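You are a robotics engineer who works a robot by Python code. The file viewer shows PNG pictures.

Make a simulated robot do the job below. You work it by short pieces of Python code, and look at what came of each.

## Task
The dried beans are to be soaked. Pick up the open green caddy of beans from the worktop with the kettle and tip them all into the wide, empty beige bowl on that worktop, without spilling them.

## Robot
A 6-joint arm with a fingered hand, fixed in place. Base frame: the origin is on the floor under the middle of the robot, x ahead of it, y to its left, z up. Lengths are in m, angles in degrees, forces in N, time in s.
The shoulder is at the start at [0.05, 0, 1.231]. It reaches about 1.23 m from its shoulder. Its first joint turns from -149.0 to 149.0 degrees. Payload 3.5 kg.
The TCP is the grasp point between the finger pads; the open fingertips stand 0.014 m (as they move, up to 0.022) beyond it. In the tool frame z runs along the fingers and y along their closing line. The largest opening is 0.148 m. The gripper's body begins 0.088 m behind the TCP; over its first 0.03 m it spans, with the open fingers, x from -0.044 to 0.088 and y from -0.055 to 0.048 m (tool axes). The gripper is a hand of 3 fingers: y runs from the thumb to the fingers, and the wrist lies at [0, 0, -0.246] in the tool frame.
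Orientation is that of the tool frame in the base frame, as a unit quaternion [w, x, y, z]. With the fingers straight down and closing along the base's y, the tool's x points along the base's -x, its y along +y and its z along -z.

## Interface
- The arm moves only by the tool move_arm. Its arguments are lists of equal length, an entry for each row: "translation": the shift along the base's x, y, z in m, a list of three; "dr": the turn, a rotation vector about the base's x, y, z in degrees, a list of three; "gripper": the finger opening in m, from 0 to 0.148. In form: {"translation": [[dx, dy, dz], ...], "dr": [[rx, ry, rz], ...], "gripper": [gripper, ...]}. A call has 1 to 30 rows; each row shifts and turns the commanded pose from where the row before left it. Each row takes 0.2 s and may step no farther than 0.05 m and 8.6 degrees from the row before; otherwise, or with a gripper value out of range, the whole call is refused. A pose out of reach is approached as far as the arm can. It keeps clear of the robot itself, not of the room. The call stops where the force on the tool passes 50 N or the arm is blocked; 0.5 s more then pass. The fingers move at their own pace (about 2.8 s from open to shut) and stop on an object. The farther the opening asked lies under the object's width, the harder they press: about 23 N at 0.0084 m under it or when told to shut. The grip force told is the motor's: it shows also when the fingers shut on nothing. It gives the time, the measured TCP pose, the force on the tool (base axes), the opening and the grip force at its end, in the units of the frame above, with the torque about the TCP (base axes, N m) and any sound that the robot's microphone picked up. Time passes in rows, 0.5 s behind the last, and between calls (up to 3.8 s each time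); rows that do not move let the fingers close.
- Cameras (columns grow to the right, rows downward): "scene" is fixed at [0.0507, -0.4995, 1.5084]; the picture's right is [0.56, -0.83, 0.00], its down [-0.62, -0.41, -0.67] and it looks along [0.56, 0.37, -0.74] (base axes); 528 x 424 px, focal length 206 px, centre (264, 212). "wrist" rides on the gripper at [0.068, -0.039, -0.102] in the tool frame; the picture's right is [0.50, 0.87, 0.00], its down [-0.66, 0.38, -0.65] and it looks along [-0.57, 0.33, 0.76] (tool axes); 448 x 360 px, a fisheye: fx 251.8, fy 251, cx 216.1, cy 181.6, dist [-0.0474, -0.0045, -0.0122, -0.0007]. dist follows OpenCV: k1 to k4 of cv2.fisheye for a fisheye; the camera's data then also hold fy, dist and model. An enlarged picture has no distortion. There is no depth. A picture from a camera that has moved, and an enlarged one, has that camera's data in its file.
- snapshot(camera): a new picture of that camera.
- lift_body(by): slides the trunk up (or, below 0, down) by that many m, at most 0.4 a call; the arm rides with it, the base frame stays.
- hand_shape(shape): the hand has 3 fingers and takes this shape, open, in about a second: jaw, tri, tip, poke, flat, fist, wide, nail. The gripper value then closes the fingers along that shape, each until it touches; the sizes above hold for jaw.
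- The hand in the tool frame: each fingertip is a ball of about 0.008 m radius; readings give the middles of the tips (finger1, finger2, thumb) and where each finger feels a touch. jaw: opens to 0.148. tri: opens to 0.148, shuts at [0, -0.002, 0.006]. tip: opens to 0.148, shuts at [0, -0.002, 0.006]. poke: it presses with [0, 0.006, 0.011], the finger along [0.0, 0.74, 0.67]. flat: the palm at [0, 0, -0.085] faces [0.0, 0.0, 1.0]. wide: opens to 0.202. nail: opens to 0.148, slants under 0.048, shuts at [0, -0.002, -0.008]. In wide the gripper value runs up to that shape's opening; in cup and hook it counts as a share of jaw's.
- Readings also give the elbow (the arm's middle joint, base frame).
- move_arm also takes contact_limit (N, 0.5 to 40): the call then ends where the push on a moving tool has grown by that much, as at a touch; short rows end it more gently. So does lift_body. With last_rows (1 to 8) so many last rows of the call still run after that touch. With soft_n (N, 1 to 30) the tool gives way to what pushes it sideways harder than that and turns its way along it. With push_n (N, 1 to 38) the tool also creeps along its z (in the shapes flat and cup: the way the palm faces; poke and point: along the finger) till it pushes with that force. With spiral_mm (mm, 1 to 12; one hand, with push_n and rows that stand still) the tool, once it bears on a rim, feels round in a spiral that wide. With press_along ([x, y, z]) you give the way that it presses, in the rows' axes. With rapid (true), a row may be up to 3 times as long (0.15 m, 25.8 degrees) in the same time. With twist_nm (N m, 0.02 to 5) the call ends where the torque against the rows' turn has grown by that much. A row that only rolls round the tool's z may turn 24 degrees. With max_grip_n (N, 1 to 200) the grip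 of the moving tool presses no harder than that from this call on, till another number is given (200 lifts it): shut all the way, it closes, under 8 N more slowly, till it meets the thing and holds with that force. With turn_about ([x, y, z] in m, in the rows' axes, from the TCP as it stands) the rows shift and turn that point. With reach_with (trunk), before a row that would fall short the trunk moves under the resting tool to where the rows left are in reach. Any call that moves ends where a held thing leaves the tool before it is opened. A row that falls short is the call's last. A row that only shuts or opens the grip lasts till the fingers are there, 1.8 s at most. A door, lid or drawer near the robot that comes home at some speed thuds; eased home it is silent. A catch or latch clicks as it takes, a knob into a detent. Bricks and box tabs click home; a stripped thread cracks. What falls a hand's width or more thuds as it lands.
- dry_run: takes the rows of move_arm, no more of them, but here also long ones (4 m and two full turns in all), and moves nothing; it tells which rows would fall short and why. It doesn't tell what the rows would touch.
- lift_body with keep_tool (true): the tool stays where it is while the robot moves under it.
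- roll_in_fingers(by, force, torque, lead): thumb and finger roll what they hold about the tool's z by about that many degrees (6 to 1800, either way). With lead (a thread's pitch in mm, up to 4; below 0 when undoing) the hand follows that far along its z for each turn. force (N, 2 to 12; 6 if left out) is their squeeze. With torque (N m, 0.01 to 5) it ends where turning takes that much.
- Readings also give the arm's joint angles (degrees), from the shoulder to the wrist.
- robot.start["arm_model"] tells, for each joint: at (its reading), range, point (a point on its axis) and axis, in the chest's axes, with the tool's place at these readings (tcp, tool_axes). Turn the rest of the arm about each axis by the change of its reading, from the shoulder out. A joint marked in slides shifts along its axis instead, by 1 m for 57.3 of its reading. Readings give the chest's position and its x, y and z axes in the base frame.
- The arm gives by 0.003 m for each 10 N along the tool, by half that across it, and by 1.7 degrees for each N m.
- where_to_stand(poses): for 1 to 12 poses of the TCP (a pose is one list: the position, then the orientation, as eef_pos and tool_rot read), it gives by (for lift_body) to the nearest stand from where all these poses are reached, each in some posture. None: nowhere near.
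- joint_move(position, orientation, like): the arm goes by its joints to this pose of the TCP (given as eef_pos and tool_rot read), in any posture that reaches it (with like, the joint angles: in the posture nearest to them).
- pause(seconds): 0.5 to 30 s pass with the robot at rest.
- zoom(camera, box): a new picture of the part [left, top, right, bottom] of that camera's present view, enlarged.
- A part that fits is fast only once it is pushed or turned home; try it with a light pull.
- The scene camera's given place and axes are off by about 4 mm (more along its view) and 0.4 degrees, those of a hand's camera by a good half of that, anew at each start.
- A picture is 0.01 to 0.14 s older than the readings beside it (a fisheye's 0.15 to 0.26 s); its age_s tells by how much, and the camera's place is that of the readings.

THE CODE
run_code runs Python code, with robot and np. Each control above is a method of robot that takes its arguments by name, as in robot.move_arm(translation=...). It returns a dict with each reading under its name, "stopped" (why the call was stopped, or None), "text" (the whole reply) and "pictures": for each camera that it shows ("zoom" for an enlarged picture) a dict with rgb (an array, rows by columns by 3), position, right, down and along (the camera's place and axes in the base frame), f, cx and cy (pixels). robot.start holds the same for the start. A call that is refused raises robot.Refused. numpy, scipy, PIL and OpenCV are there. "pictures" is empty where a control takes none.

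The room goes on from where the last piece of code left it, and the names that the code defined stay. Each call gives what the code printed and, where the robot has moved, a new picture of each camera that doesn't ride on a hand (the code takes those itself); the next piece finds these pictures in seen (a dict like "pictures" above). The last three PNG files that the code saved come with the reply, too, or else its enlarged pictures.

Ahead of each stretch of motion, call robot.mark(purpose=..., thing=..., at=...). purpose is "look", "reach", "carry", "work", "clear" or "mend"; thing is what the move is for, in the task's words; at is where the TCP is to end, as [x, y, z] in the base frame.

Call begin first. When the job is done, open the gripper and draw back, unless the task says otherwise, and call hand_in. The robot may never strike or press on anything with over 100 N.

Request:
begin()

```text
The code runs in /workdir/runs/start0.
t: 0.0
eef_pos: [0.8776, -0.1078, 0.9857]
tool_rot: [0.0, 0.0, 1.0, 0.0]
ft_force: [0.0, 0.6, 0.3]
moment: [0.01, 0.02, 0.0]
finger_gap: 0.1477
gripper_force: 0.0
shape: jaw
fingertips: [[0.071, 0.0417, 0.0056], [-0.0721, 0.041, 0.006], [0.0006, -0.0815, 0.006]]
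joint angles: [7.4, 0.0, 10.5, 12.0, 0.0, -90.0, -97.4]
elbow: [0.776, -0.0944, 1.2302]
trunk travel left (down, up): [-0.746, 0.224]
chest position: [-0.0003, -0.0007, 1.2309]
chest axes: [[1.0, 0.0, 0.0], [0.0, 1.0, 0.0], [0.0, 0.0, 1.0]]
at 0 s; pictures: scene
```

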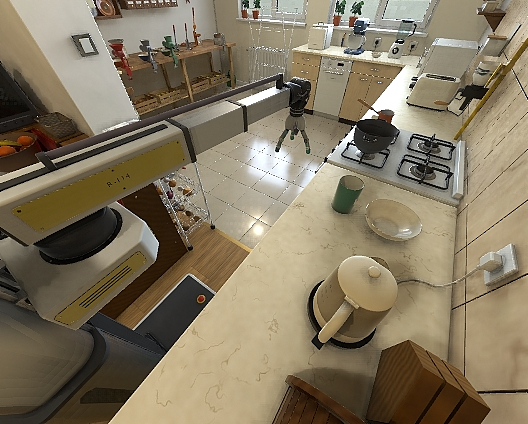

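```python
import json
print({k:v for k,v in robot.start.items() if k not in('pictures',)})
p=robot.start['pictures']['scene']
print({k:v for k,v in p.items() if k!='rgb'})
z1=robot.zoom(camera='scene',box=[315,160,435,256])
print({k:v for k,v in z1['pictures']['zoom'].items() if k!='rgb'}, z1['pictures']['zoom']['rgb'].shape)
w=robot.snapshot(camera='wrist')
print({k:v for k,v in w['pictures']['wrist'].items() if k!='rgb'})
from PIL import Image
Image.fromarray(z1['pictures']['zoom']['rgb']).save('z1.png')
Image.fromarray(w['pictures']['wrist']['rgb']).save('w.png')
Image.fromarray(p['rgb']).resize((1584,1272),Image.LANCZOS).save('s.png')
```

```text
{'stopped': None, 'text': 't: 0.0\neef_pos: [0.8776, -0.1078, 0.9857]\ntool_rot: [0.0, 0.0, 1.0, 0.0]\nft_force: [0.0, 0.6, 0.3]\nmoment: [0.01, 0.02, 0.0]\nfinger_gap: 0.1477\ngripper_force: 0.0\nshape: jaw\nfingertips: [[0.071, 0.0417, 0.0056], [-0.0721, 0.041, 0.006], [0.0006, -0.0815, 0.006]]\njoint angles: [7.4, 0.0, 10.5, 12.0, 0.0, -90.0, -97.4]\nelbow: [0.776, -0.0944, 1.2302]\ntrunk travel left (down, up): [-0.746, 0.224]\nchest position: [-0.0003, -0.0007, 1.2309]\nchest axes: [[1.0, 0.0, 0.0], [0.0, 1.0, 0.0], [0.0, 0.0, 1.0]]', 't': 0.0, 'eef_pos': [0.8776, -0.1078, 0.9857], 'tool_rot': [0.0, 0.0, 1.0, 0.0], 'ft_force': [0.0, 0.6, 0.3], 'moment': [0.01, 0.02, 0.0], 'finger_gap': 0.1477, 'gripper_force': 0.0, 'shape': 'jaw', 'fingertips': [[0.071, 0.0417, 0.0056], [-0.0721, 0.041, 0.006], [0.0006, -0.0815, 0.006]], 'joint angles': [7.4, 0.0, 10.5, 12.0, 0.0, -90.0, -97.4], 'elbow': [0.776, -0.0944, 1.2302], 'trunk travel left (down, up)': [-0.746, 0.224], 'chest position': [-0.0003, -0.0007, 1.2309], 'chest axes': [[1.0, 0.0, 0.0], [0.0, 1.0, 0.0], [0.0, 0.0, 1.0]], 'arm_model': {'at': [7.42, 0.0, 10.51, 12.04, 0.0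, -90.0, -97.42], 'range': [[-147.0, 147.0], [0.0, 0.0], [0.0, 16.0], [0.0, 16.0], [-164.0, 164.0], [-115.0, 115.0], [-172.0, 172.0]], 'point': [[0.05, 0.0, -0.1099], [0.05, 0.0, 0.0001], [0.5492, -0.0651, 0.0001], [0.7775, -0.0948, 0.0001], [0.7775, -0.0948, 0.0001], [0.8766, -0.1078, 0.0001], [0.8766, -0.1078, -0.0649]], 'axis': [[0.0, 0.0, -1.0], [0.0, 0.0, 0.0], [0.9916, -0.1292, 0.0], [0.9916, -0.1292, 0.0], [0.9916, -0.1292, 0.0], [-0.1292, -0.9916, 0.0], [0.0, 0.0, -1.0]], 'slides': [False, False, True, True, False, False, False], 'tcp': [0.8766, -0.1078, -0.2456], 'tool_axes': [[-1.0, 0.0, 0.0], [0.0, 1.0, 0.0], [0.0, 0.0, -1.0]]}}
{'position': array([ 0.0507, -0.4995,  1.5084]), 'right': array([ 0.556 , -0.8312,  0.    ]), 'down': array([-0.6176, -0.4131, -0.6693]), 'along': array([ 0.5563,  0.3721, -0.743 ]), 'f': 205.5, 'cx': 264.0, 'cy': 212.0, 'age_s': 0.037}
{'position': array([ 0.0507, -0.4995,  1.5084]), 'right': array([ 0.556 , -0.8312,  0.    ]), 'down': array([-0.6176, -0.4131, -0.6693]), 'along': array([ 0.5563,  0.3721, -0.743 ]), 'f': 904.1, 'cx': -224.4, 'cy': 229.6, 'age_s': 0.037} (424, 528, 3)
{'position': array([ 0.8088, -0.1473,  1.0868]), 'right': array([-5.007e-01,  8.656e-01,  1.000e-04]), 'down': array([0.6556, 0.3792, 0.653 ]), 'along': array([ 0.5652,  0.3271, -0.7574]), 'f': 251.8, 'cx': 216.1, 'cy': 181.6, 'fy': 251.0, 'dist': array([-0.0474, -0.0045, -0.0122, -0.0007]), 'model': 'fisheye', 'age_s': 0.238}
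at 0 s; pictures: z1.png, w.png, s.png
```

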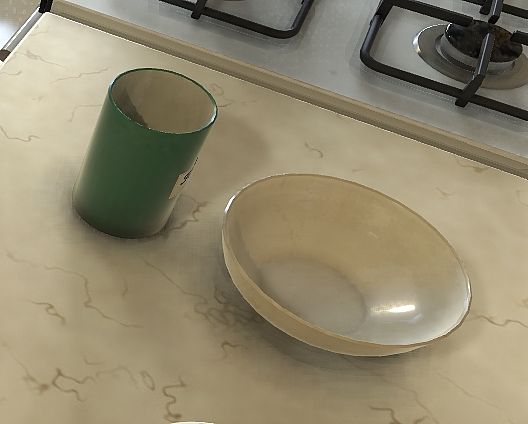

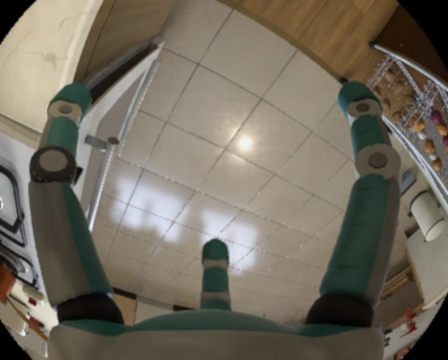

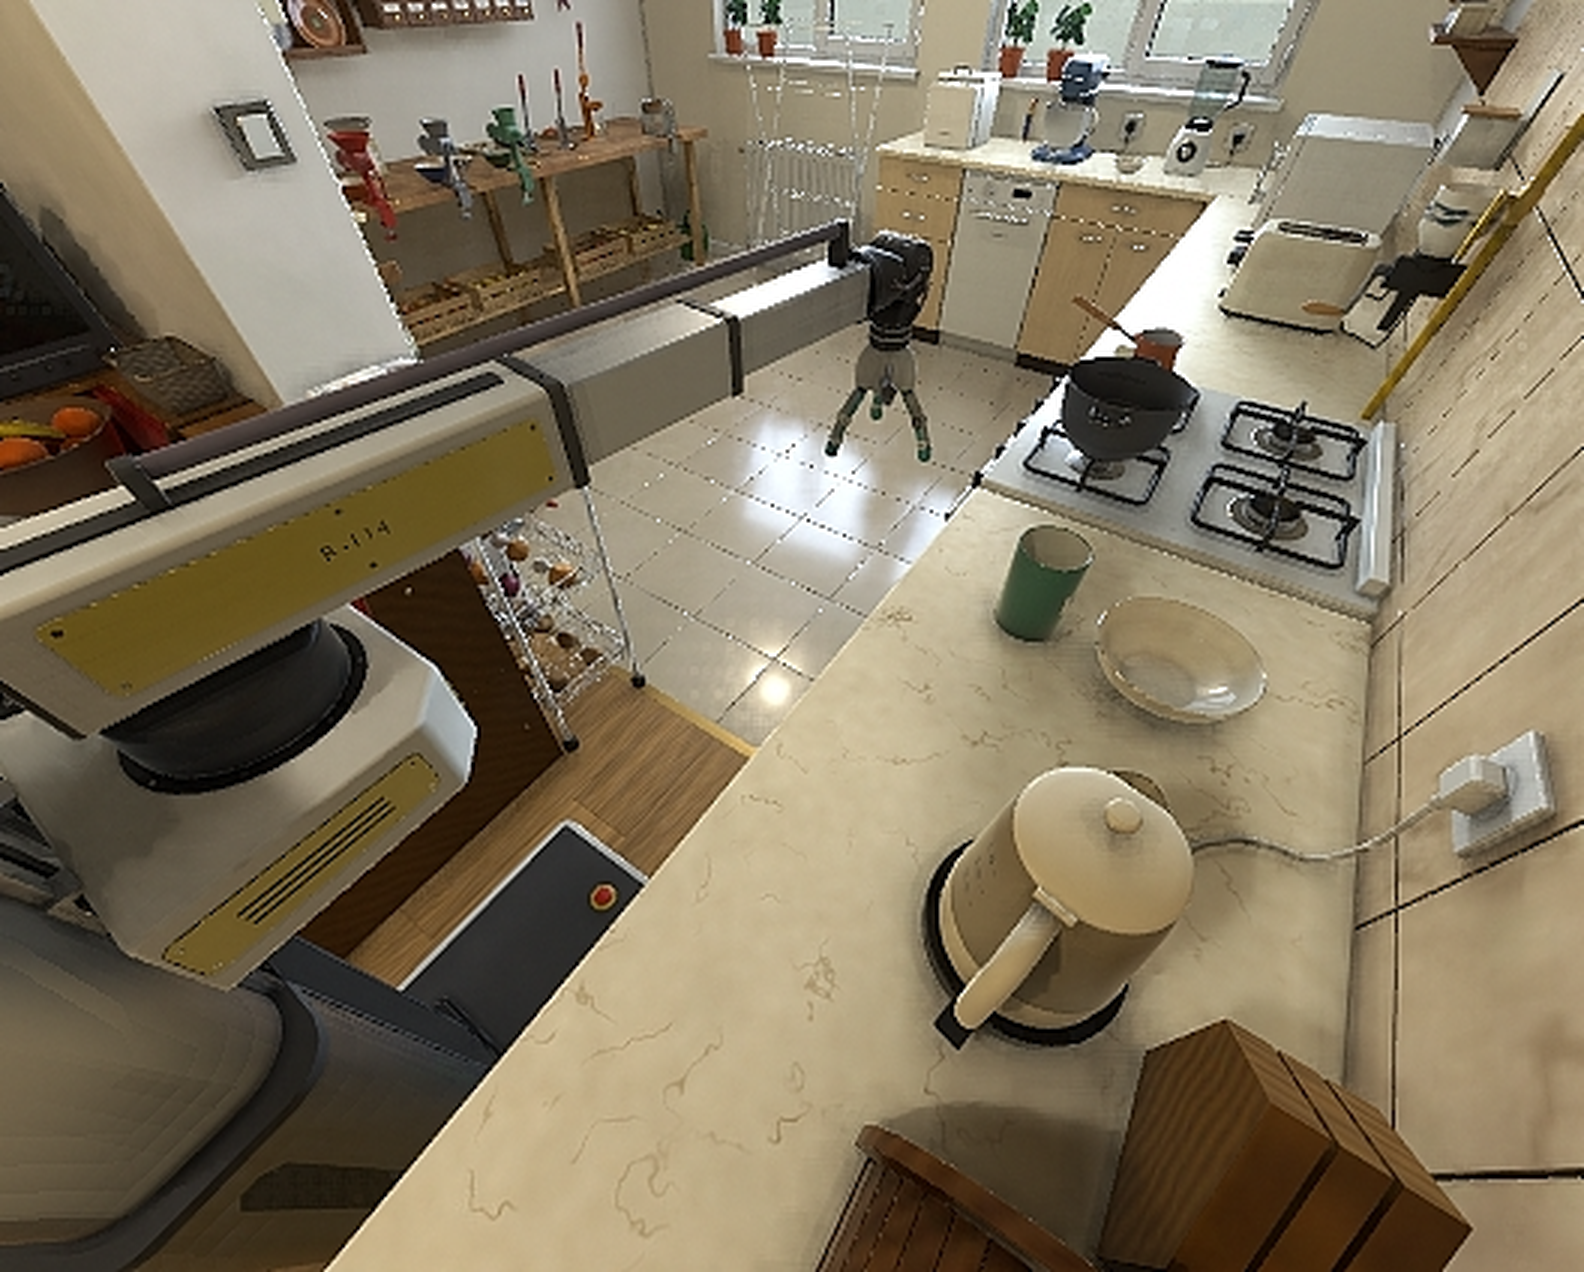

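```python
zw=robot.zoom(camera='wrist',box=[0,0,180,180])['pictures']['zoom']
print({k:v for k,v in zw.items() if k!='rgb'}, zw['rgb'].shape)
zs=robot.zoom(camera='scene',box=[280,130,380,210])['pictures']['zoom']
print({k:v for k,v in zs.items() if k!='rgb'}, zs['rgb'].shape)
Image.fromarray(zw['rgb']).resize((zw['rgb'].shape[1]*2,zw['rgb'].shape[0]*2),Image.LANCZOS).save('a.png')
Image.fromarray(zs['rgb']).resize((1056,848),Image.LANCZOS).save('b.png')
```

```text
{'position': array([ 0.8088, -0.1473,  1.0868]), 'right': array([-5.007e-01,  8.656e-01,  1.000e-04]), 'down': array([0.6556, 0.3792, 0.653 ]), 'along': array([ 0.5652,  0.3271, -0.7574]), 'f': 209.5, 'cx': 449.2, 'cy': 449.2, 'age_s': 0.238} (448, 448, 3)
{'position': array([ 0.0507, -0.4995,  1.5084]), 'right': array([ 0.556 , -0.8312,  0.    ]), 'down': array([-0.6176, -0.4131, -0.6693]), 'along': array([ 0.5563,  0.3721, -0.743 ]), 'f': 1084.9, 'cx': -84.5, 'cy': 433.8, 'age_s': 0.037} (424, 528, 3)
at 0 s; pictures: a.png, b.png
```

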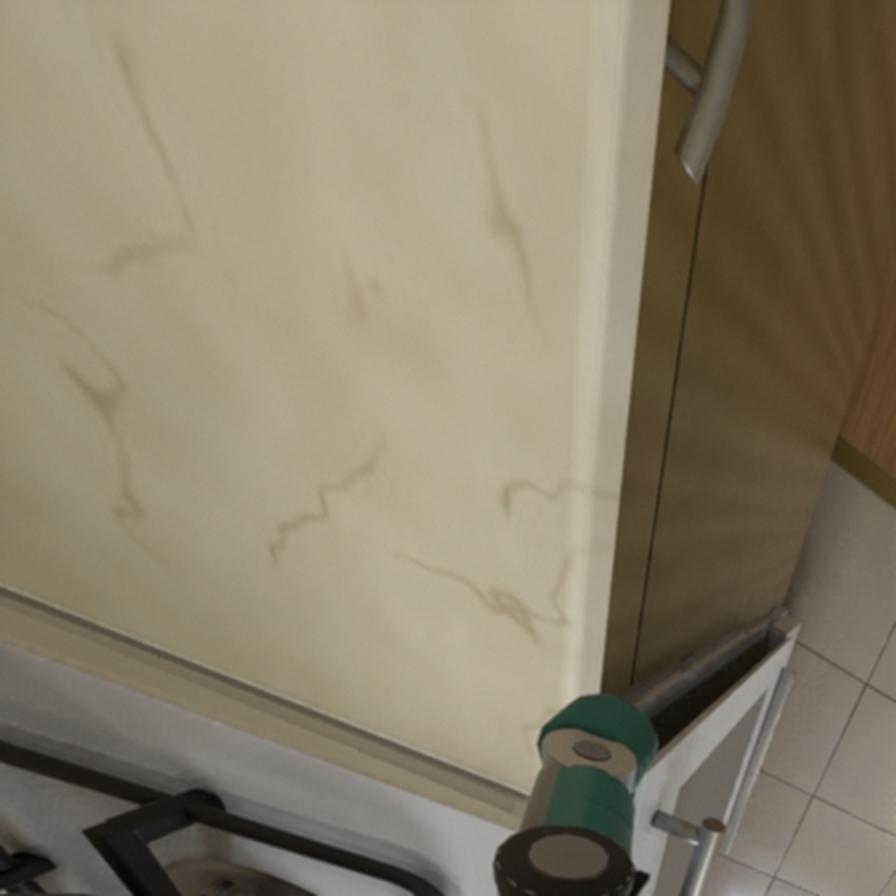

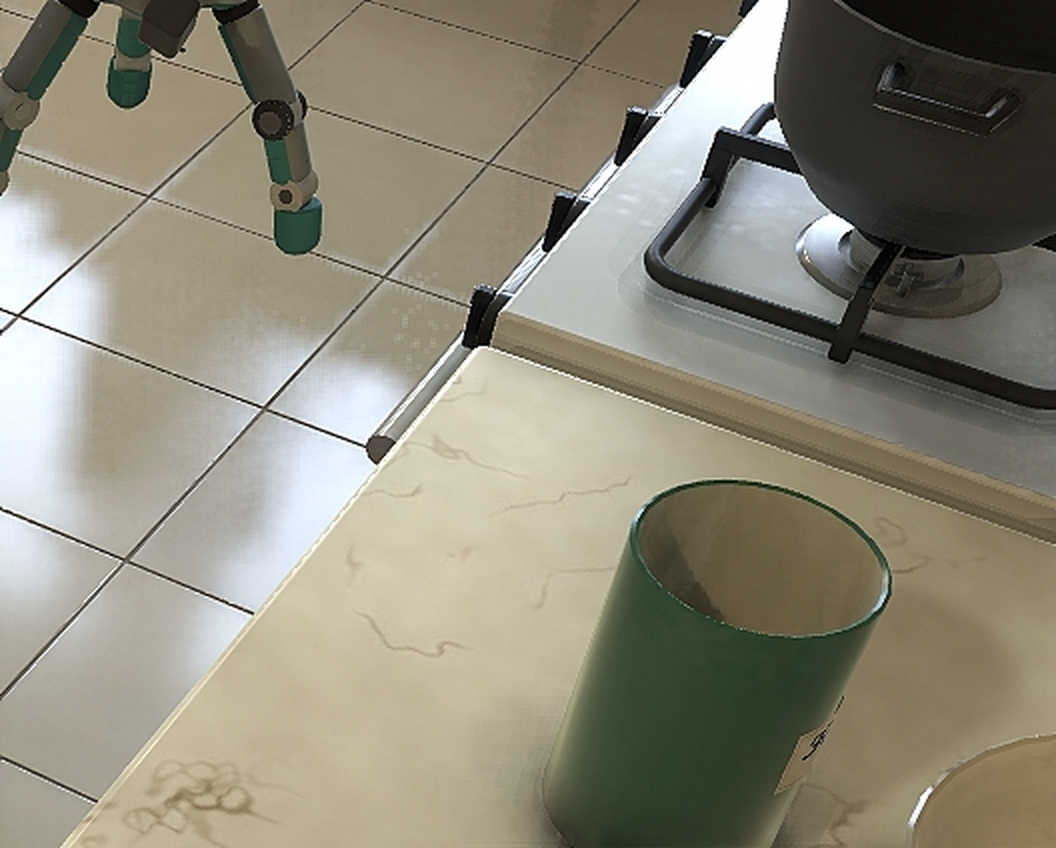

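```python
import cv2
def ray(c,u,v):
    if c.get('model')=='fisheye':
        K=np.array([[c['f'],0,c['cx']],[0,c['fy'],c['cy']],[0,0,1.]])
        x,y=cv2.fisheye.undistortPoints(np.array([[[u,v]]],float),K,np.array(c['dist'],float))[0,0]
    else:
        x=(u-c['cx'])/c['f']; y=(v-c['cy'])/c['f']
    d=np.array(c['right'])*x+np.array(c['down'])*y+np.array(c['along'])
    return np.array(c['position'],float),d/np.linalg.norm(d)
def proj(c,P):
    P=np.atleast_2d(P)-np.array(c['position'])
    X=np.stack([P@c['right'],P@c['down'],P@c['along']],1)
    if c.get('model')=='fisheye':
        r=np.hypot(X[:,0],X[:,1]); th=np.arctan2(r,X[:,2]); k=c['dist']
        td=th*(1+k[0]*th**2+k[1]*th**4+k[2]*th**6+k[3]*th**8)
        return np.stack([c['cx']+c['f']*td*X[:,0]/r,c['cy']+c['fy']*td*X[:,1]/r],1)
    return np.stack([c['cx']+c['f']*X[:,0]/X[:,2],c['cy']+c['f']*X[:,1]/X[:,2]],1)
def tri(r1,r2):
    (p1,d1),(p2,d2)=r1,r2
    t=np.linalg.lstsq(np.stack([d1,-d2],1),p2-p1,rcond=None)[0]
    a=p1+t[0]*d1;b=p2+t[1]*d2
    return (a+b)/2,np.linalg.norm(a-b)
def onz(c,u,v,z):
    p,d=ray(c,u,v); return p+d*(z-p[2])/d[2]
for a,b in [((272,552),(630,480)),((322,505),(565,493)),((512,602),(447,450)),((508,497),(420,488)),((390,550),(520,473)),((188,238),(440,655))]:
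    print(tri(ray(zw,a[0]/2,a[1]/2),ray(zs,b[0]/2,b[1]/2)))
```

```text
(array([ 0.93553583, -0.35725677,  0.87468561]), np.float64(0.0011201423998939211))
(array([ 0.90767268, -0.33574782,  0.87581754]), np.float64(0.0013294177504238674))
(array([ 0.90763196, -0.27676976,  0.87523215]), np.float64(0.002605396698062502))
(array([ 0.87181697, -0.2776407 ,  0.87600797]), np.float64(0.004058726654500454))
(array([ 0.90916707, -0.31362786,  0.87788742]), np.float64(0.000997060748359981))
(array([ 0.83391216, -0.33718726,  0.85779958]), np.float64(0.06177002389458492))
at 0 s; pictures: none, as the robot has not moved
```

```python
zc=robot.zoom(camera='scene',box=[315,168,380,220])['pictures']['zoom']
zb=robot.zoom(camera='scene',box=[355,188,435,252])['pictures']['zoom']
zk=robot.zoom(camera='scene',box=[280,230,440,358])['pictures']['zoom']
for n,z in (('a',zc),('b',zb),('c',zk)):
    print({k:v for k,v in z.items() if k in('f','cx','cy')}, z['rgb'].shape)
    Image.fromarray(z['rgb']).resize((1056,848),Image.LANCZOS).save(n+'.png')
```

```text
{'f': 1669.1, 'cx': -414.3, 'cy': 358.2} (424, 528, 3)
{'f': 1356.1, 'cx': -600.6, 'cy': 159.2} (424, 528, 3)
{'f': 678.1, 'cx': -52.8, 'cy': -58.6} (424, 528, 3)
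at 0 s; pictures: a.png, b.png, c.png
```

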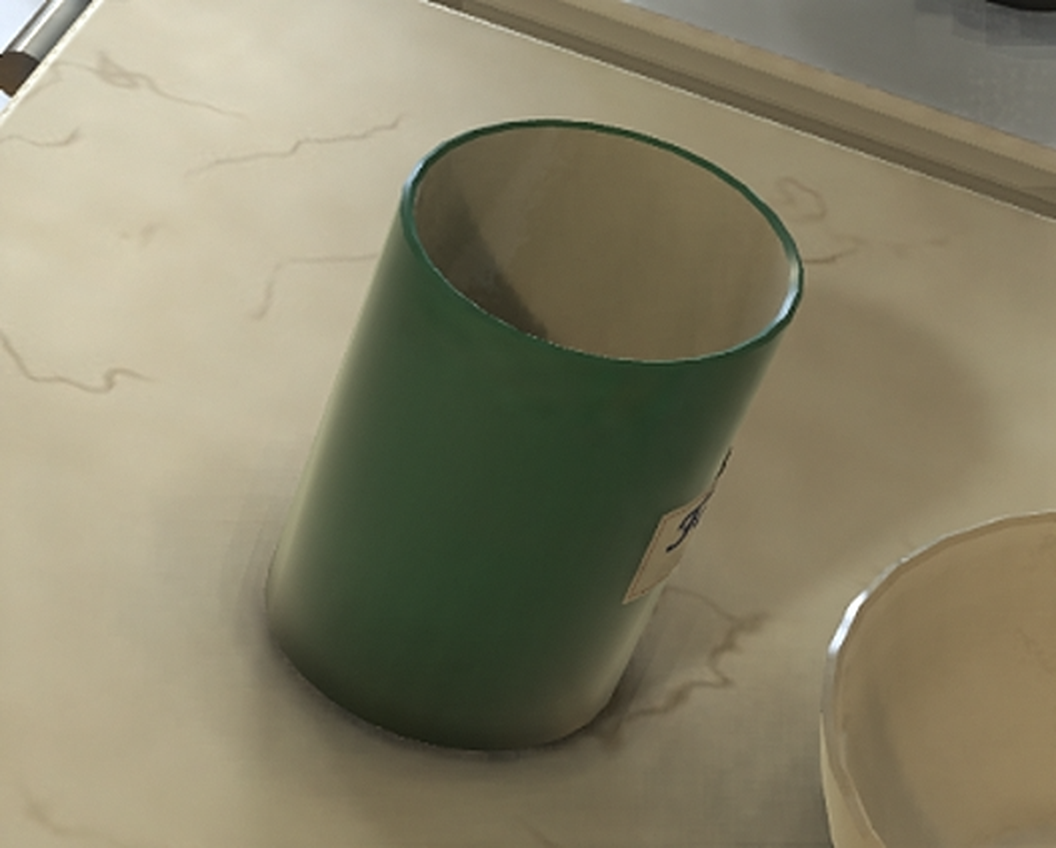

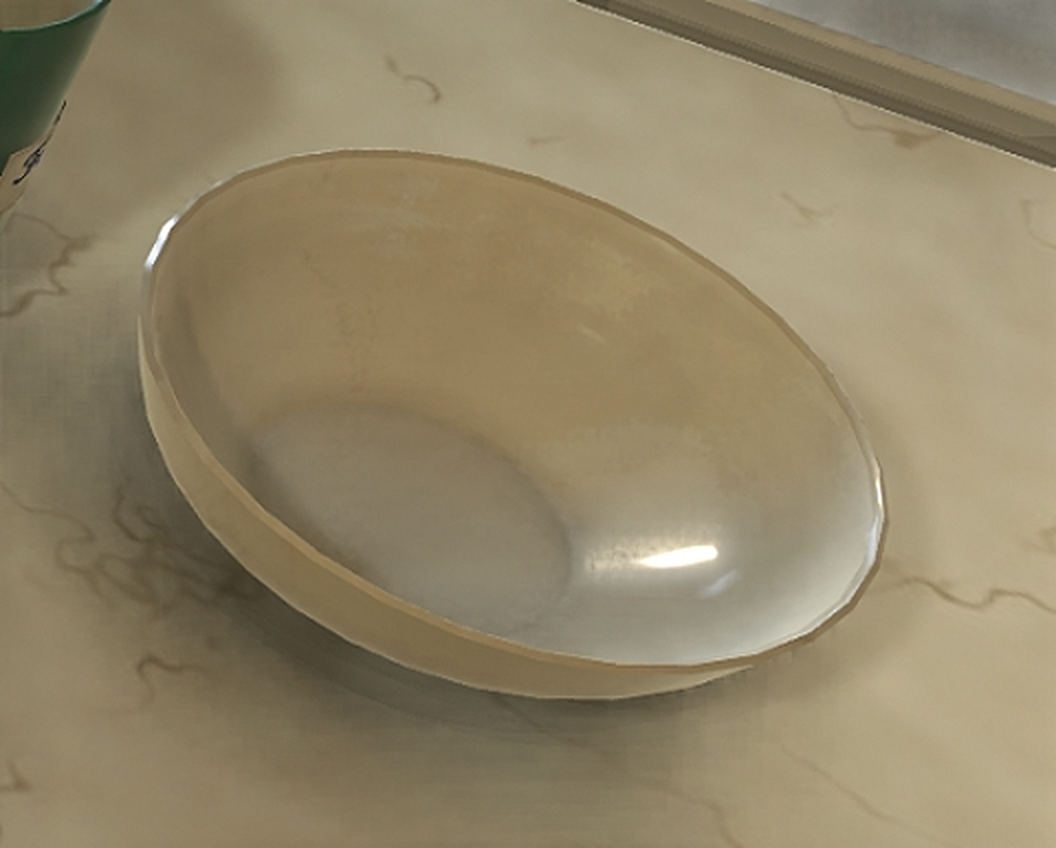

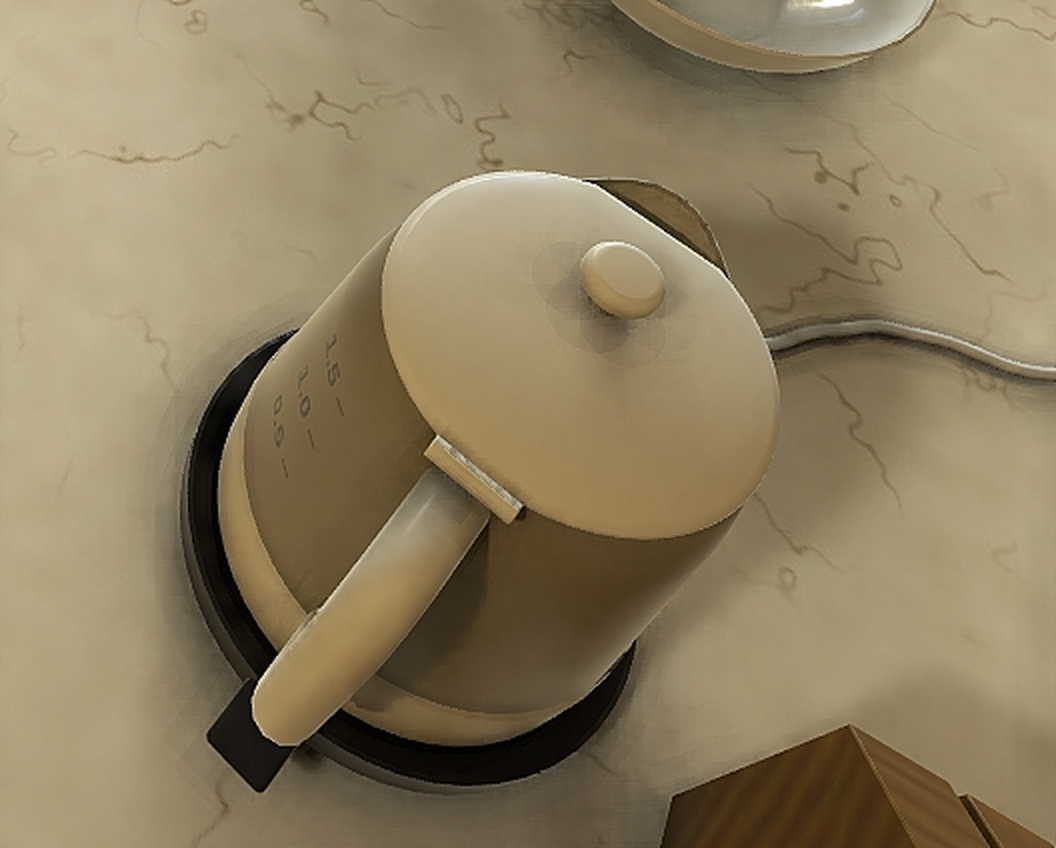

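```python
from scipy.optimize import least_squares
ZT=0.875
def fitc(c,pts,z,s=2):
    P=np.array([onz(c,u/s,v/s,z) for u,v in pts])[:,:2]
    r=least_squares(lambda q:np.hypot(*(P-q[:2]).T)-q[2],[*P.mean(0),0.05])
    return r.x.round(4),np.abs(r.fun).max().round(4)
base=[(266,600),(275,640),(320,693),(400,735),(490,751),(560,740),(605,708)]
rim=[(402,200),(425,157),(480,127),(550,119),(640,133),(720,168),(785,225),(803,275),(785,325),(730,357),(660,367),(570,355),(480,314),(420,255)]
print('base',fitc(zc,base,ZT))
for z in np.arange(0.97,1.04,0.01): print(round(z,3),fitc(zc,rim,z))
brim=[(143,280),(165,220),(230,177),(300,156),(380,149),(480,161),(600,199),(720,264),(820,355),(875,450),(887,510),(865,590),(800,645),(720,668),(630,669),(520,650),(400,608),(290,543),(200,450),(155,360)]
for z in np.arange(0.91,0.97,0.01): print('bowl',round(z,3),fitc(zb,brim,z))
bb=[(245,450),(280,412),(350,400),(430,415),(510,460),(565,525),(570,580),(540,622)]
for z in (0.878,0.882,0.886): print('bb',fitc(zb,bb,z))
kb=[(298,330),(230,375),(187,460),(190,570),(240,680),(370,778),(470,794),(570,765),(625,700)]
print('kettle base',fitc(zk,kb,0.885))
kl=[(382,290),(410,215),(510,171),(765,340),(780,410),(745,500),(650,540),(540,515),(420,410)]
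for z in np.arange(1.03,1.13,0.02): print('kettle lid',round(z,3),fitc(zk,kl,z))
S=robot.start['pictures']['scene']
for n,uv in dict(corner=(326,163),front=(110,423),back=(457,207),back2=(448,360),stove=(455,198)).items(): print(n,onz(S,*uv,ZT))
```

```text
base (array([ 0.7383, -0.4406,  0.0457]), np.float64(0.0004))
0.97 (array([ 0.7852, -0.4368,  0.0477]), np.float64(0.0006))
0.98 (array([ 0.7716, -0.438 ,  0.0468]), np.float64(0.0006))
0.99 (array([ 0.758 , -0.4391,  0.0459]), np.float64(0.0005))
1.0 (array([ 0.7443, -0.4403,  0.0451]), np.float64(0.0005))
1.01 (array([ 0.7307, -0.4415,  0.0442]), np.float64(0.0005))
1.02 (array([ 0.717 , -0.4426,  0.0433]), np.float64(0.0005))
1.03 (array([ 0.7034, -0.4438,  0.0424]), np.float64(0.0005))
1.04 (array([ 0.6897, -0.445 ,  0.0415]), np.float64(0.0005))
bowl 0.91 (array([ 0.7512, -0.6259,  0.0992]), np.float64(0.002))
bowl 0.92 (array([ 0.7395, -0.6238,  0.0975]), np.float64(0.0019))
bowl 0.93 (array([ 0.7278, -0.6217,  0.0959]), np.float64(0.0019))
bowl 0.94 (array([ 0.7161, -0.6196,  0.0942]), np.float64(0.0019))
bowl 0.95 (array([ 0.7043, -0.6175,  0.0926]), np.float64(0.0019))
bowl 0.96 (array([ 0.6926, -0.6154,  0.0909]), np.float64(0.0018))
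bb (array([ 0.7199, -0.6189,  0.0451]), np.float64(0.0007))
bb (array([ 0.7157, -0.6182,  0.0448]), np.float64(0.0007))
bb (array([ 0.7114, -0.6174,  0.0446]), np.float64(0.0007))
kettle base (array([ 0.3246, -0.5807,  0.0952]), np.float64(0.0019))
kettle lid 1.03 (array([ 0.3612, -0.5903,  0.0687]), np.float64(0.0005))
kettle lid 1.05 (array([ 0.3482, -0.5865,  0.0658]), np.float64(0.0005))
kettle lid 1.07 (array([ 0.3352, -0.5827,  0.0629]), np.float64(0.0005))
kettle lid 1.09 (array([ 0.3222, -0.5789,  0.0601]), np.float64(0.0005))
kettle lid 1.11 (array([ 0.3093, -0.5751,  0.0572]), np.float64(0.0005))
corner [ 0.99666779 -0.26083912  0.875     ]
front [-0.16829586 -0.24669228  0.875     ]
back [ 1.00379289 -0.84682048  0.875     ]
back2 [ 0.36575802 -0.84574256  0.875     ]
stove [ 1.06350345 -0.8376399   0.875     ]
at 0 s; pictures: none, as the robot has not moved
```

```python
zh=robot.zoom(camera='scene',box=[245,72,350,157])['pictures']['zoom']
za=robot.zoom(camera='scene',box=[0,60,330,325])['pictures']['zoom']
W0=robot.snapshot(camera='wrist')['pictures']['wrist']
Image.fromarray(zh['rgb']).resize((1056,848),Image.LANCZOS).save('a.png')
Image.fromarray(za['rgb']).resize((1056,848),Image.LANCZOS).save('b.png')
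Image.fromarray(W0['rgb']).resize((1344,1080),Image.LANCZOS).save('c.png')
from scipy.spatial.transform import Rotation as Rot
def Rq(q): return Rot.from_quat([q[1],q[2],q[3],q[0]])
P0=np.array(robot.start['eef_pos']);R0=Rq(robot.start['tool_rot'])
tips=P0+R0.apply(robot.start['fingertips'])
print(proj(zh,tips)*2, proj(W0,tips)*3, proj(zh,[P0+[0,0,.246]])*2)
```

```text
[[320.11250045 781.86099513]
 [466.44092823 657.52713171]
 [620.70298934 794.07610607]] [[1071.20266417  306.63070303]
 [ 644.85576102  751.77843491]
 [ 229.42666439  301.12802307]] [[532.78396423 165.64942052]]
at 0 s; pictures: a.png, b.png, c.png
```

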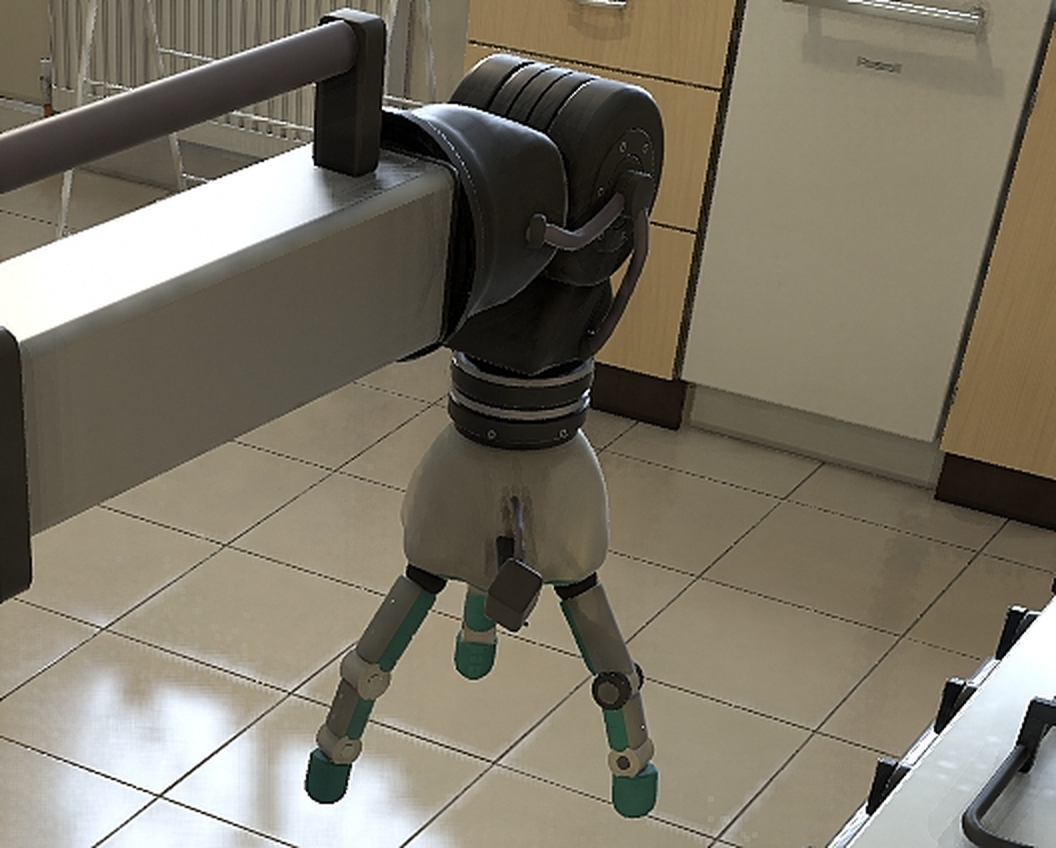

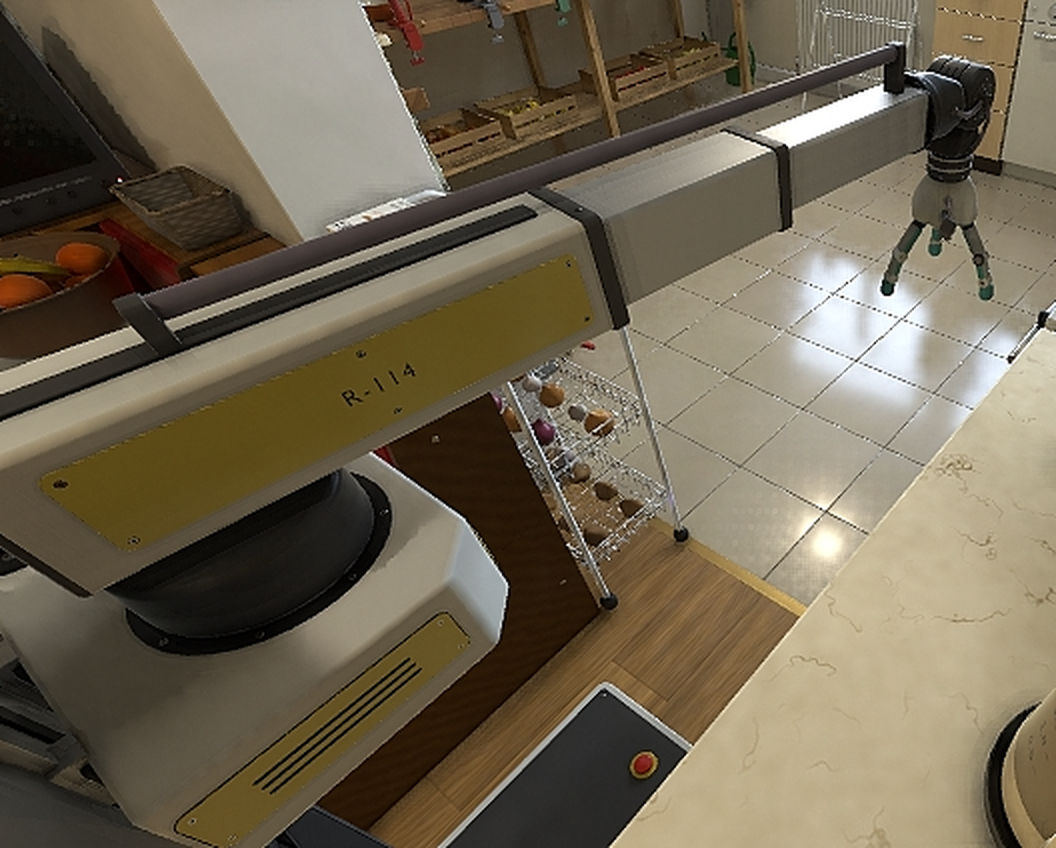

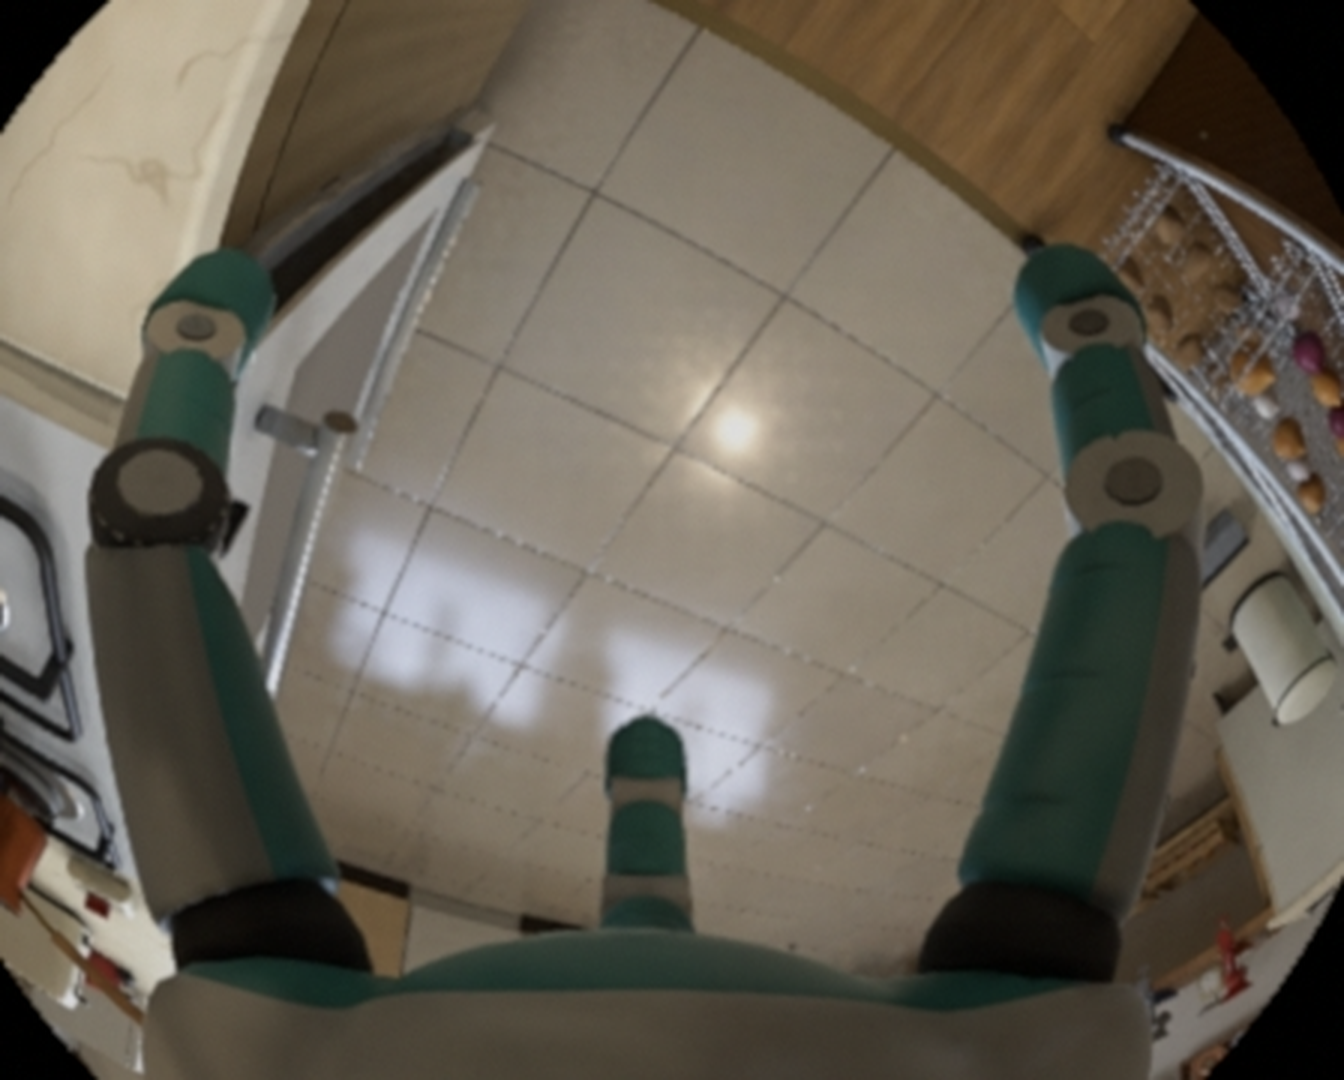

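```python
def totool(P,Pt=P0,Rt=R0): return Rt.inv().apply(np.array(P)-Pt)
def onplane(c,u,v,n,d):
    p,dd=ray(c,u,v); return p+dd*(d-n@p)/(n@dd)
xt=R0.apply([1,0,0])
for nm,uv,off in (('dist',(197,327),0.009),('mid',(160,482),0.011),('base',(270,930),0.012)):
    print(nm,totool(onplane(W0,uv[0]/3,uv[1]/3,xt,xt@P0+off)).round(4))
for nm,uv,off in (('dist',(623-10,762-2),0.009),('mid',(610-10,690-2),0.011),('base',(575-10,583-2),0.012)):
    print(nm,totool(onplane(zh,uv[0]/2,uv[1]/2,xt,xt@P0+off)).round(4))
# housing: side plane at half width hw
ax=np.array([0.9916,-0.1292,0]);sd=np.array([-0.1292,-0.9916,0]);O=np.array([0.05,0,1.231])
for hw in (0.05,0.06,0.07):
    print(hw,[(np.round([(onplane(za,u/2,v/2,sd,sd@O+hw)-O)@ax,(onplane(za,u/2,v/2,sd,sd@O+hw)-O)[2]],3)) for u,v in ((622,328),(592,218),(790,230),(785,150),(90,595))])
for z in (1.121,1.10): print([onz(za,u/2,v/2,z).round(3) for u,v in ((465,520),(430,570),(200,652),(390,505))])
def side(b,al):
    f=np.array([np.cos(np.radians(b)),np.sin(np.radians(b)),0]);up=np.array([0,0,1.])
    z=f*np.cos(np.radians(al))-up*np.sin(np.radians(al)); y=np.cross(up,f); x=np.cross(y,z)
    return Rot.from_matrix(np.stack([x,y,z],1))
Rg=side(-32,12)
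print(robot.dry_run(translation=[list(np.array([0.738,-0.43,0.96])-P0)],dr=[list((Rg*R0.inv()).as_rotvec(degrees=True))],gripper=[0.148])['text'])
print((Rg*R0.inv()).as_rotvec(degrees=True))
```

```text
dist [ 0.009  -0.0769 -0.0166]
mid [ 0.011  -0.0646 -0.0476]
base [ 0.012  -0.0385 -0.0866]
dist [ 0.009  -0.0781 -0.0149]
mid [ 0.011  -0.067  -0.0484]
base [ 0.012  -0.0433 -0.0925]
0.05 [array([ 0.292, -0.041]), array([0.294, 0.052]), array([ 0.493, -0.032]), array([0.493, 0.043]), array([-0.06 , -0.033])]
0.06 [array([ 0.287, -0.034]), array([0.289, 0.057]), array([ 0.483, -0.025]), array([0.483, 0.048]), array([-0.057, -0.026])]
0.07 [array([ 0.282, -0.027]), array([0.284, 0.063]), array([ 0.473, -0.018]), array([0.474, 0.053]), array([-0.055, -0.019])]
[array([ 0.152, -0.085,  1.121]), array([ 0.11 , -0.105,  1.121]), array([-0.011, -0.039,  1.121]), array([ 0.129, -0.024,  1.121])]
[array([ 0.158, -0.063,  1.1  ]), array([ 0.113, -0.083,  1.1  ]), array([-0.014, -0.014,  1.1  ]), array([0.133, 0.002, 1.1  ])]
would fall short: row 1 (row 1: the arm can't take that pose from this posture; short by 0.329 m and 78.0 degrees; no clear posture reaches the last pose from here; with reach_with the robot looks for a place from which the rows are in reach)
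fingertips at the last pose, as now bent (base frame): [[0.751, -0.39, 0.889], [0.776, -0.406, 1.028], [0.699, -0.503, 0.958]]
[-21.74391618 -75.83004735 -26.85150026]
at 0 s; pictures: scene
```

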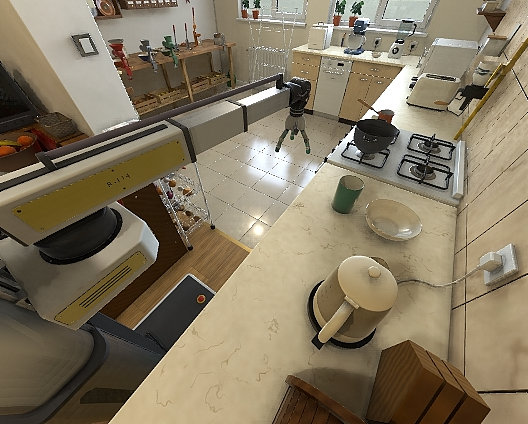

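```python
def qw(R):
    q=R.as_quat(); return [float(q[3]),float(q[0]),float(q[1]),float(q[2])]
for dz in (-0.02,-0.04,-0.06,-0.1,-0.2,0.04,0.1):
    print(dz,robot.dry_run(translation=[[0,0,dz]],dr=[[0,0,0]],gripper=[0.148])['text'].split('\n')[0])
for al in (0,5,12,25):
    print(al,robot.where_to_stand(poses=[[0.738,-0.43,0.96]+qw(side(-32,al))])['text'])
```

```text
-0.02 would fall short: row 1 (row 1: the arm can't take that pose from this posture; short by 0.02 m and 0.0 degrees; no clear posture reaches the last pose from here; with reach_with the robot looks for a place from which the rows are in reach)
-0.04 would fall short: row 1 (row 1: the arm can't take that pose from this posture; short by 0.039 m and 0.0 degrees; no clear posture reaches the last pose from here; with reach_with the robot looks for a place from which the rows are in reach)
-0.06 would fall short: row 1 (row 1: the arm can't take that pose from this posture; short by 0.06 m and 0.0 degrees; no clear posture reaches the last pose from here; with reach_with the robot looks for a place from which the rows are in reach)
-0.1 would fall short: row 1 (row 1: the arm can't take that pose from this posture; short by 0.099 m and 0.0 degrees; the last pose is in reach with the trunk moved by -0.1 m; with reach_with the robot looks for a place from which the rows are in reach)
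-0.2 would fall short: row 1 (row 1: the arm can't take that pose from this posture; short by 0.199 m and 0.0 degrees; the last pose is in reach with the trunk moved by -0.2 m; with reach_with the robot looks for a place from which the rows are in reach)
0.04 would fall short: row 1 (row 1: the arm can't take that pose from this posture; short by 0.041 m and 0.0 degrees; no clear posture reaches the last pose from here; with reach_with the robot looks for a place from which the rows are in reach)
0.1 would fall short: row 1 (row 1: the arm can't take that pose from this posture; short by 0.101 m and 0.0 degrees; the last pose is in reach with the trunk moved by 0.1 m; with reach_with the robot looks for a place from which the rows are in reach)
0 by: None
5 by: None
12 by: None
25 by: None
at 0 s; pictures: scene
```

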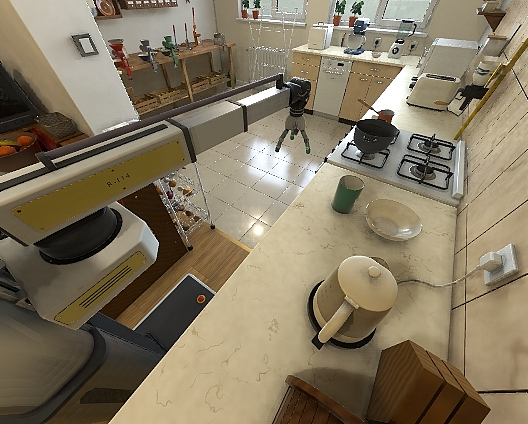

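```python
L=0.2457
class St: pass
st=St(); st.zs=1.231
def pose(b,rho,al,ph,zs=None):
    zs=st.zs if zs is None else zs
    R=side(b,al)*Rot.from_euler('z',ph,degrees=True)
    f=np.array([np.cos(np.radians(b)),np.sin(np.radians(b)),0])
    return np.array([0.05,0,zs])+rho*f+L*R.apply([0,0,1]),R
def rows(q0,qs):
    T=[];D=[];p,R=pose(*q0)
    for q in qs:
        p2,R2=pose(*q); T.append([float(v) for v in p2-p]); D.append([float(v) for v in (R2*R.inv()).as_rotvec(degrees=True)]); p,R=p2,R2
    return T,D
def ease(n,a=0.25):
    t=np.linspace(0,1,2001); v=np.minimum(1,np.minimum(t,1-t)/a); v=np.sin(v*np.pi/2)**2
    s=np.cumsum(v); s/=s[-1]; return np.interp(np.arange(1,n+1)/n,t,s)
st.q=np.array([-7.42,0.8336,90,-7.42])
print(pose(*st.q)[0],qw(pose(*st.q)[1]))
C=np.array([0.736,-0.437])
rc=np.hypot(C[0]-0.05,C[1]); bc=np.degrees(np.arctan2(C[1],C[0]-0.05)); print(rc,bc)
qpre=np.array([bc+np.degrees(np.arcsin(0.024/rc)),0.470,10,0])
qs=[st.q+(qpre-st.q)*s for s in ease(16)]
T,D=rows(st.q,qs)
print(np.linalg.norm(T,axis=1).max(),np.linalg.norm(D,axis=1).max(),pose(*qpre)[0])
print(robot.dry_run(translation=T,dr=D,gripper=[0.148]*len(T))['text'])
# later strokes from the same model: approach, then roll
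q2=qpre.copy();q2[1]=0.58
q3=np.array([-39,0.66,13.5,140])
qs2=qs[3::4]+[q2]+[q2+(q3-q2)*s for s in np.linspace(0,1,15)[1:]]
T2,D2=rows(st.q,qs2)
print(robot.dry_run(translation=T2,dr=D2,gripper=[0.148]*len(T2))['text'])
```

```text
[ 0.87661955 -0.10765256  0.9853    ] [3.03597945746069e-17, 0.0, 1.0, -3.953825685501391e-18]
0.8133664610739737 -32.498205857688504
0.04043342175095389 7.136551436621072 [ 0.66150466 -0.36463604  1.18833464]
every row is in reach
fingertips at the last pose, as now bent (base frame): [[0.677, -0.326, 1.117], [0.698, -0.339, 1.257], [0.625, -0.438, 1.187]]
would fall short: row 2 (row 2: the arm can't take that pose from this posture; short by 0.114 m and 26.0 degrees; another posture of the arm reaches the last pose; with reach_with the robot looks for a place from which the rows are in reach)
fingertips at the last pose, as now bent (base frame): [[0.777, -0.57, 1.251], [0.7, -0.625, 1.145], [0.783, -0.513, 1.121]]
at 0 s; pictures: scene
```

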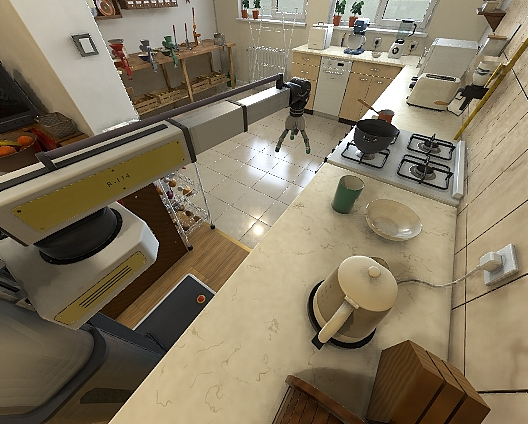

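```python
qs2=[st.q+(qpre-st.q)*s for s in np.linspace(0,1,13)[1:]]+[q2]+[q2+(q3-q2)*s for s in np.linspace(0,1,18)[1:]]
T2,D2=rows(st.q,qs2)
print(len(T2),robot.dry_run(translation=T2,dr=D2,gripper=[0.148]*len(T2))['text'])
```

```text
30 every row is in reach
fingertips at the last pose, as now bent (base frame): [[0.777, -0.57, 1.25], [0.7, -0.625, 1.144], [0.783, -0.513, 1.12]]
at 0 s; pictures: scene
```

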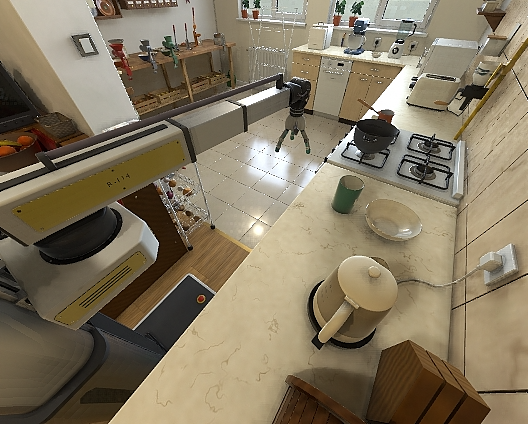

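```python
def go(qs,grip,**kw):
    T,D=rows(st.q,qs)
    if np.isscalar(grip): grip=[float(grip)]*len(T)
    r=robot.move_arm(translation=T,dr=D,gripper=[float(g) for g in grip],**kw)
    st.q=np.array(qs[-1]); st.r=r
    print(r['text']); p,R=pose(*st.q)
    print('err',(np.array(r['eef_pos'])-p).round(4),(Rq(r['tool_rot'])*R.inv()).as_rotvec(degrees=True).round(2))
    return r
robot.mark(purpose='reach',thing='green caddy of beans',at=[0.747,-0.416,0.962])
r=go(qs,0.148)
```

```text
t: 3.5
eef_pos: [0.6625, -0.3633, 1.188]
tool_rot: [0.619, 0.202, 0.74, -0.168]
ft_force: [-0.4, 0.4, 0.3]
moment: [0.03, 0.01, -0.02]
finger_gap: 0.1477
gripper_force: 0.0
shape: jaw
fingertips: [[0.071, 0.0417, 0.0056], [-0.0721, 0.041, 0.006], [0.0006, -0.0815, 0.006]]
joint angles: [30.8, 0.0, 0.2, 1.6, 1.0, -10.2, -90.9]
elbow: [0.367, -0.19, 1.231]
joints allow a turn about the tool's z of: [260.0, -80.0]
trunk travel left (down, up): [-0.746, 0.224]
chest position: [-0.0003, -0.0007, 1.2309]
chest axes: [[1.0, 0.0, 0.0], [0.0, 1.0, 0.0], [0.0, 0.0, 1.0]]
err [ 0.001   0.0013 -0.0003] [0.17 0.13 0.34]
at 4 s; pictures: scene
```

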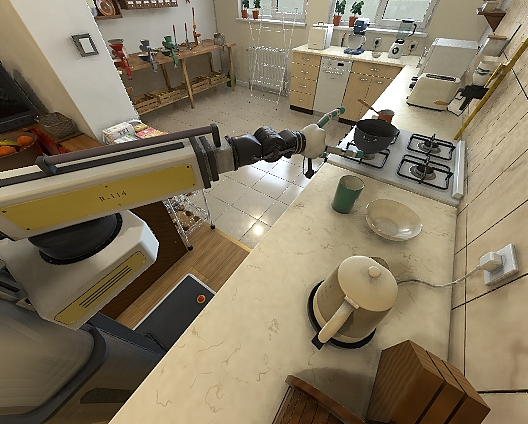

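```python
r=robot.lift_body(by=-0.226); print(r['text']); st.zs-=0.226; st.r=r
W1=robot.snapshot(camera='wrist')['pictures']['wrist']
Image.fromarray(W1['rgb']).resize((1344,1080),Image.LANCZOS).save('a.png')
z2=robot.zoom(camera='scene',box=[260,150,400,262])['pictures']['zoom']
Image.fromarray(z2['rgb']).resize((1056,848),Image.LANCZOS).save('b.png')
print({k:v for k,v in W1.items() if k!='rgb'})
```

```text
t: 6.4
eef_pos: [0.6625, -0.3637, 0.9612]
tool_rot: [0.62, 0.203, 0.739, -0.17]
ft_force: [0.9, 0.6, 0.3]
moment: [0.01, 0.02, 0.04]
finger_gap: 0.1477
gripper_force: 0.1
shape: jaw
fingertips: [[0.071, 0.0417, 0.0056], [-0.0721, 0.041, 0.006], [0.0006, -0.0815, 0.006]]
joint angles: [30.8, 0.0, 0.2, 1.6, 0.7, -10.0, -90.7]
elbow: [0.3685, -0.1879, 1.0049]
trunk travel left (down, up): [-0.52, 0.45]
chest position: [-0.0001, -0.0004, 1.004]
chest axes: [[1.0, 0.0, 0.0], [0.0, 1.0, 0.0], [0.0, 0.0, 1.0]]
{'position': array([ 0.547 , -0.3416,  0.9126]), 'right': array([ 0.3672,  0.7902, -0.4905]), 'down': array([-0.2631,  0.5941,  0.7602]), 'along': array([ 0.8922, -0.1502,  0.4261]), 'f': 251.8, 'cx': 216.1, 'cy': 181.6, 'fy': 251.0, 'dist': array([-0.0474, -0.0045, -0.0122, -0.0007]), 'model': 'fisheye', 'age_s': 0.213}
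at 6 s; pictures: scene, a.png, b.png
```

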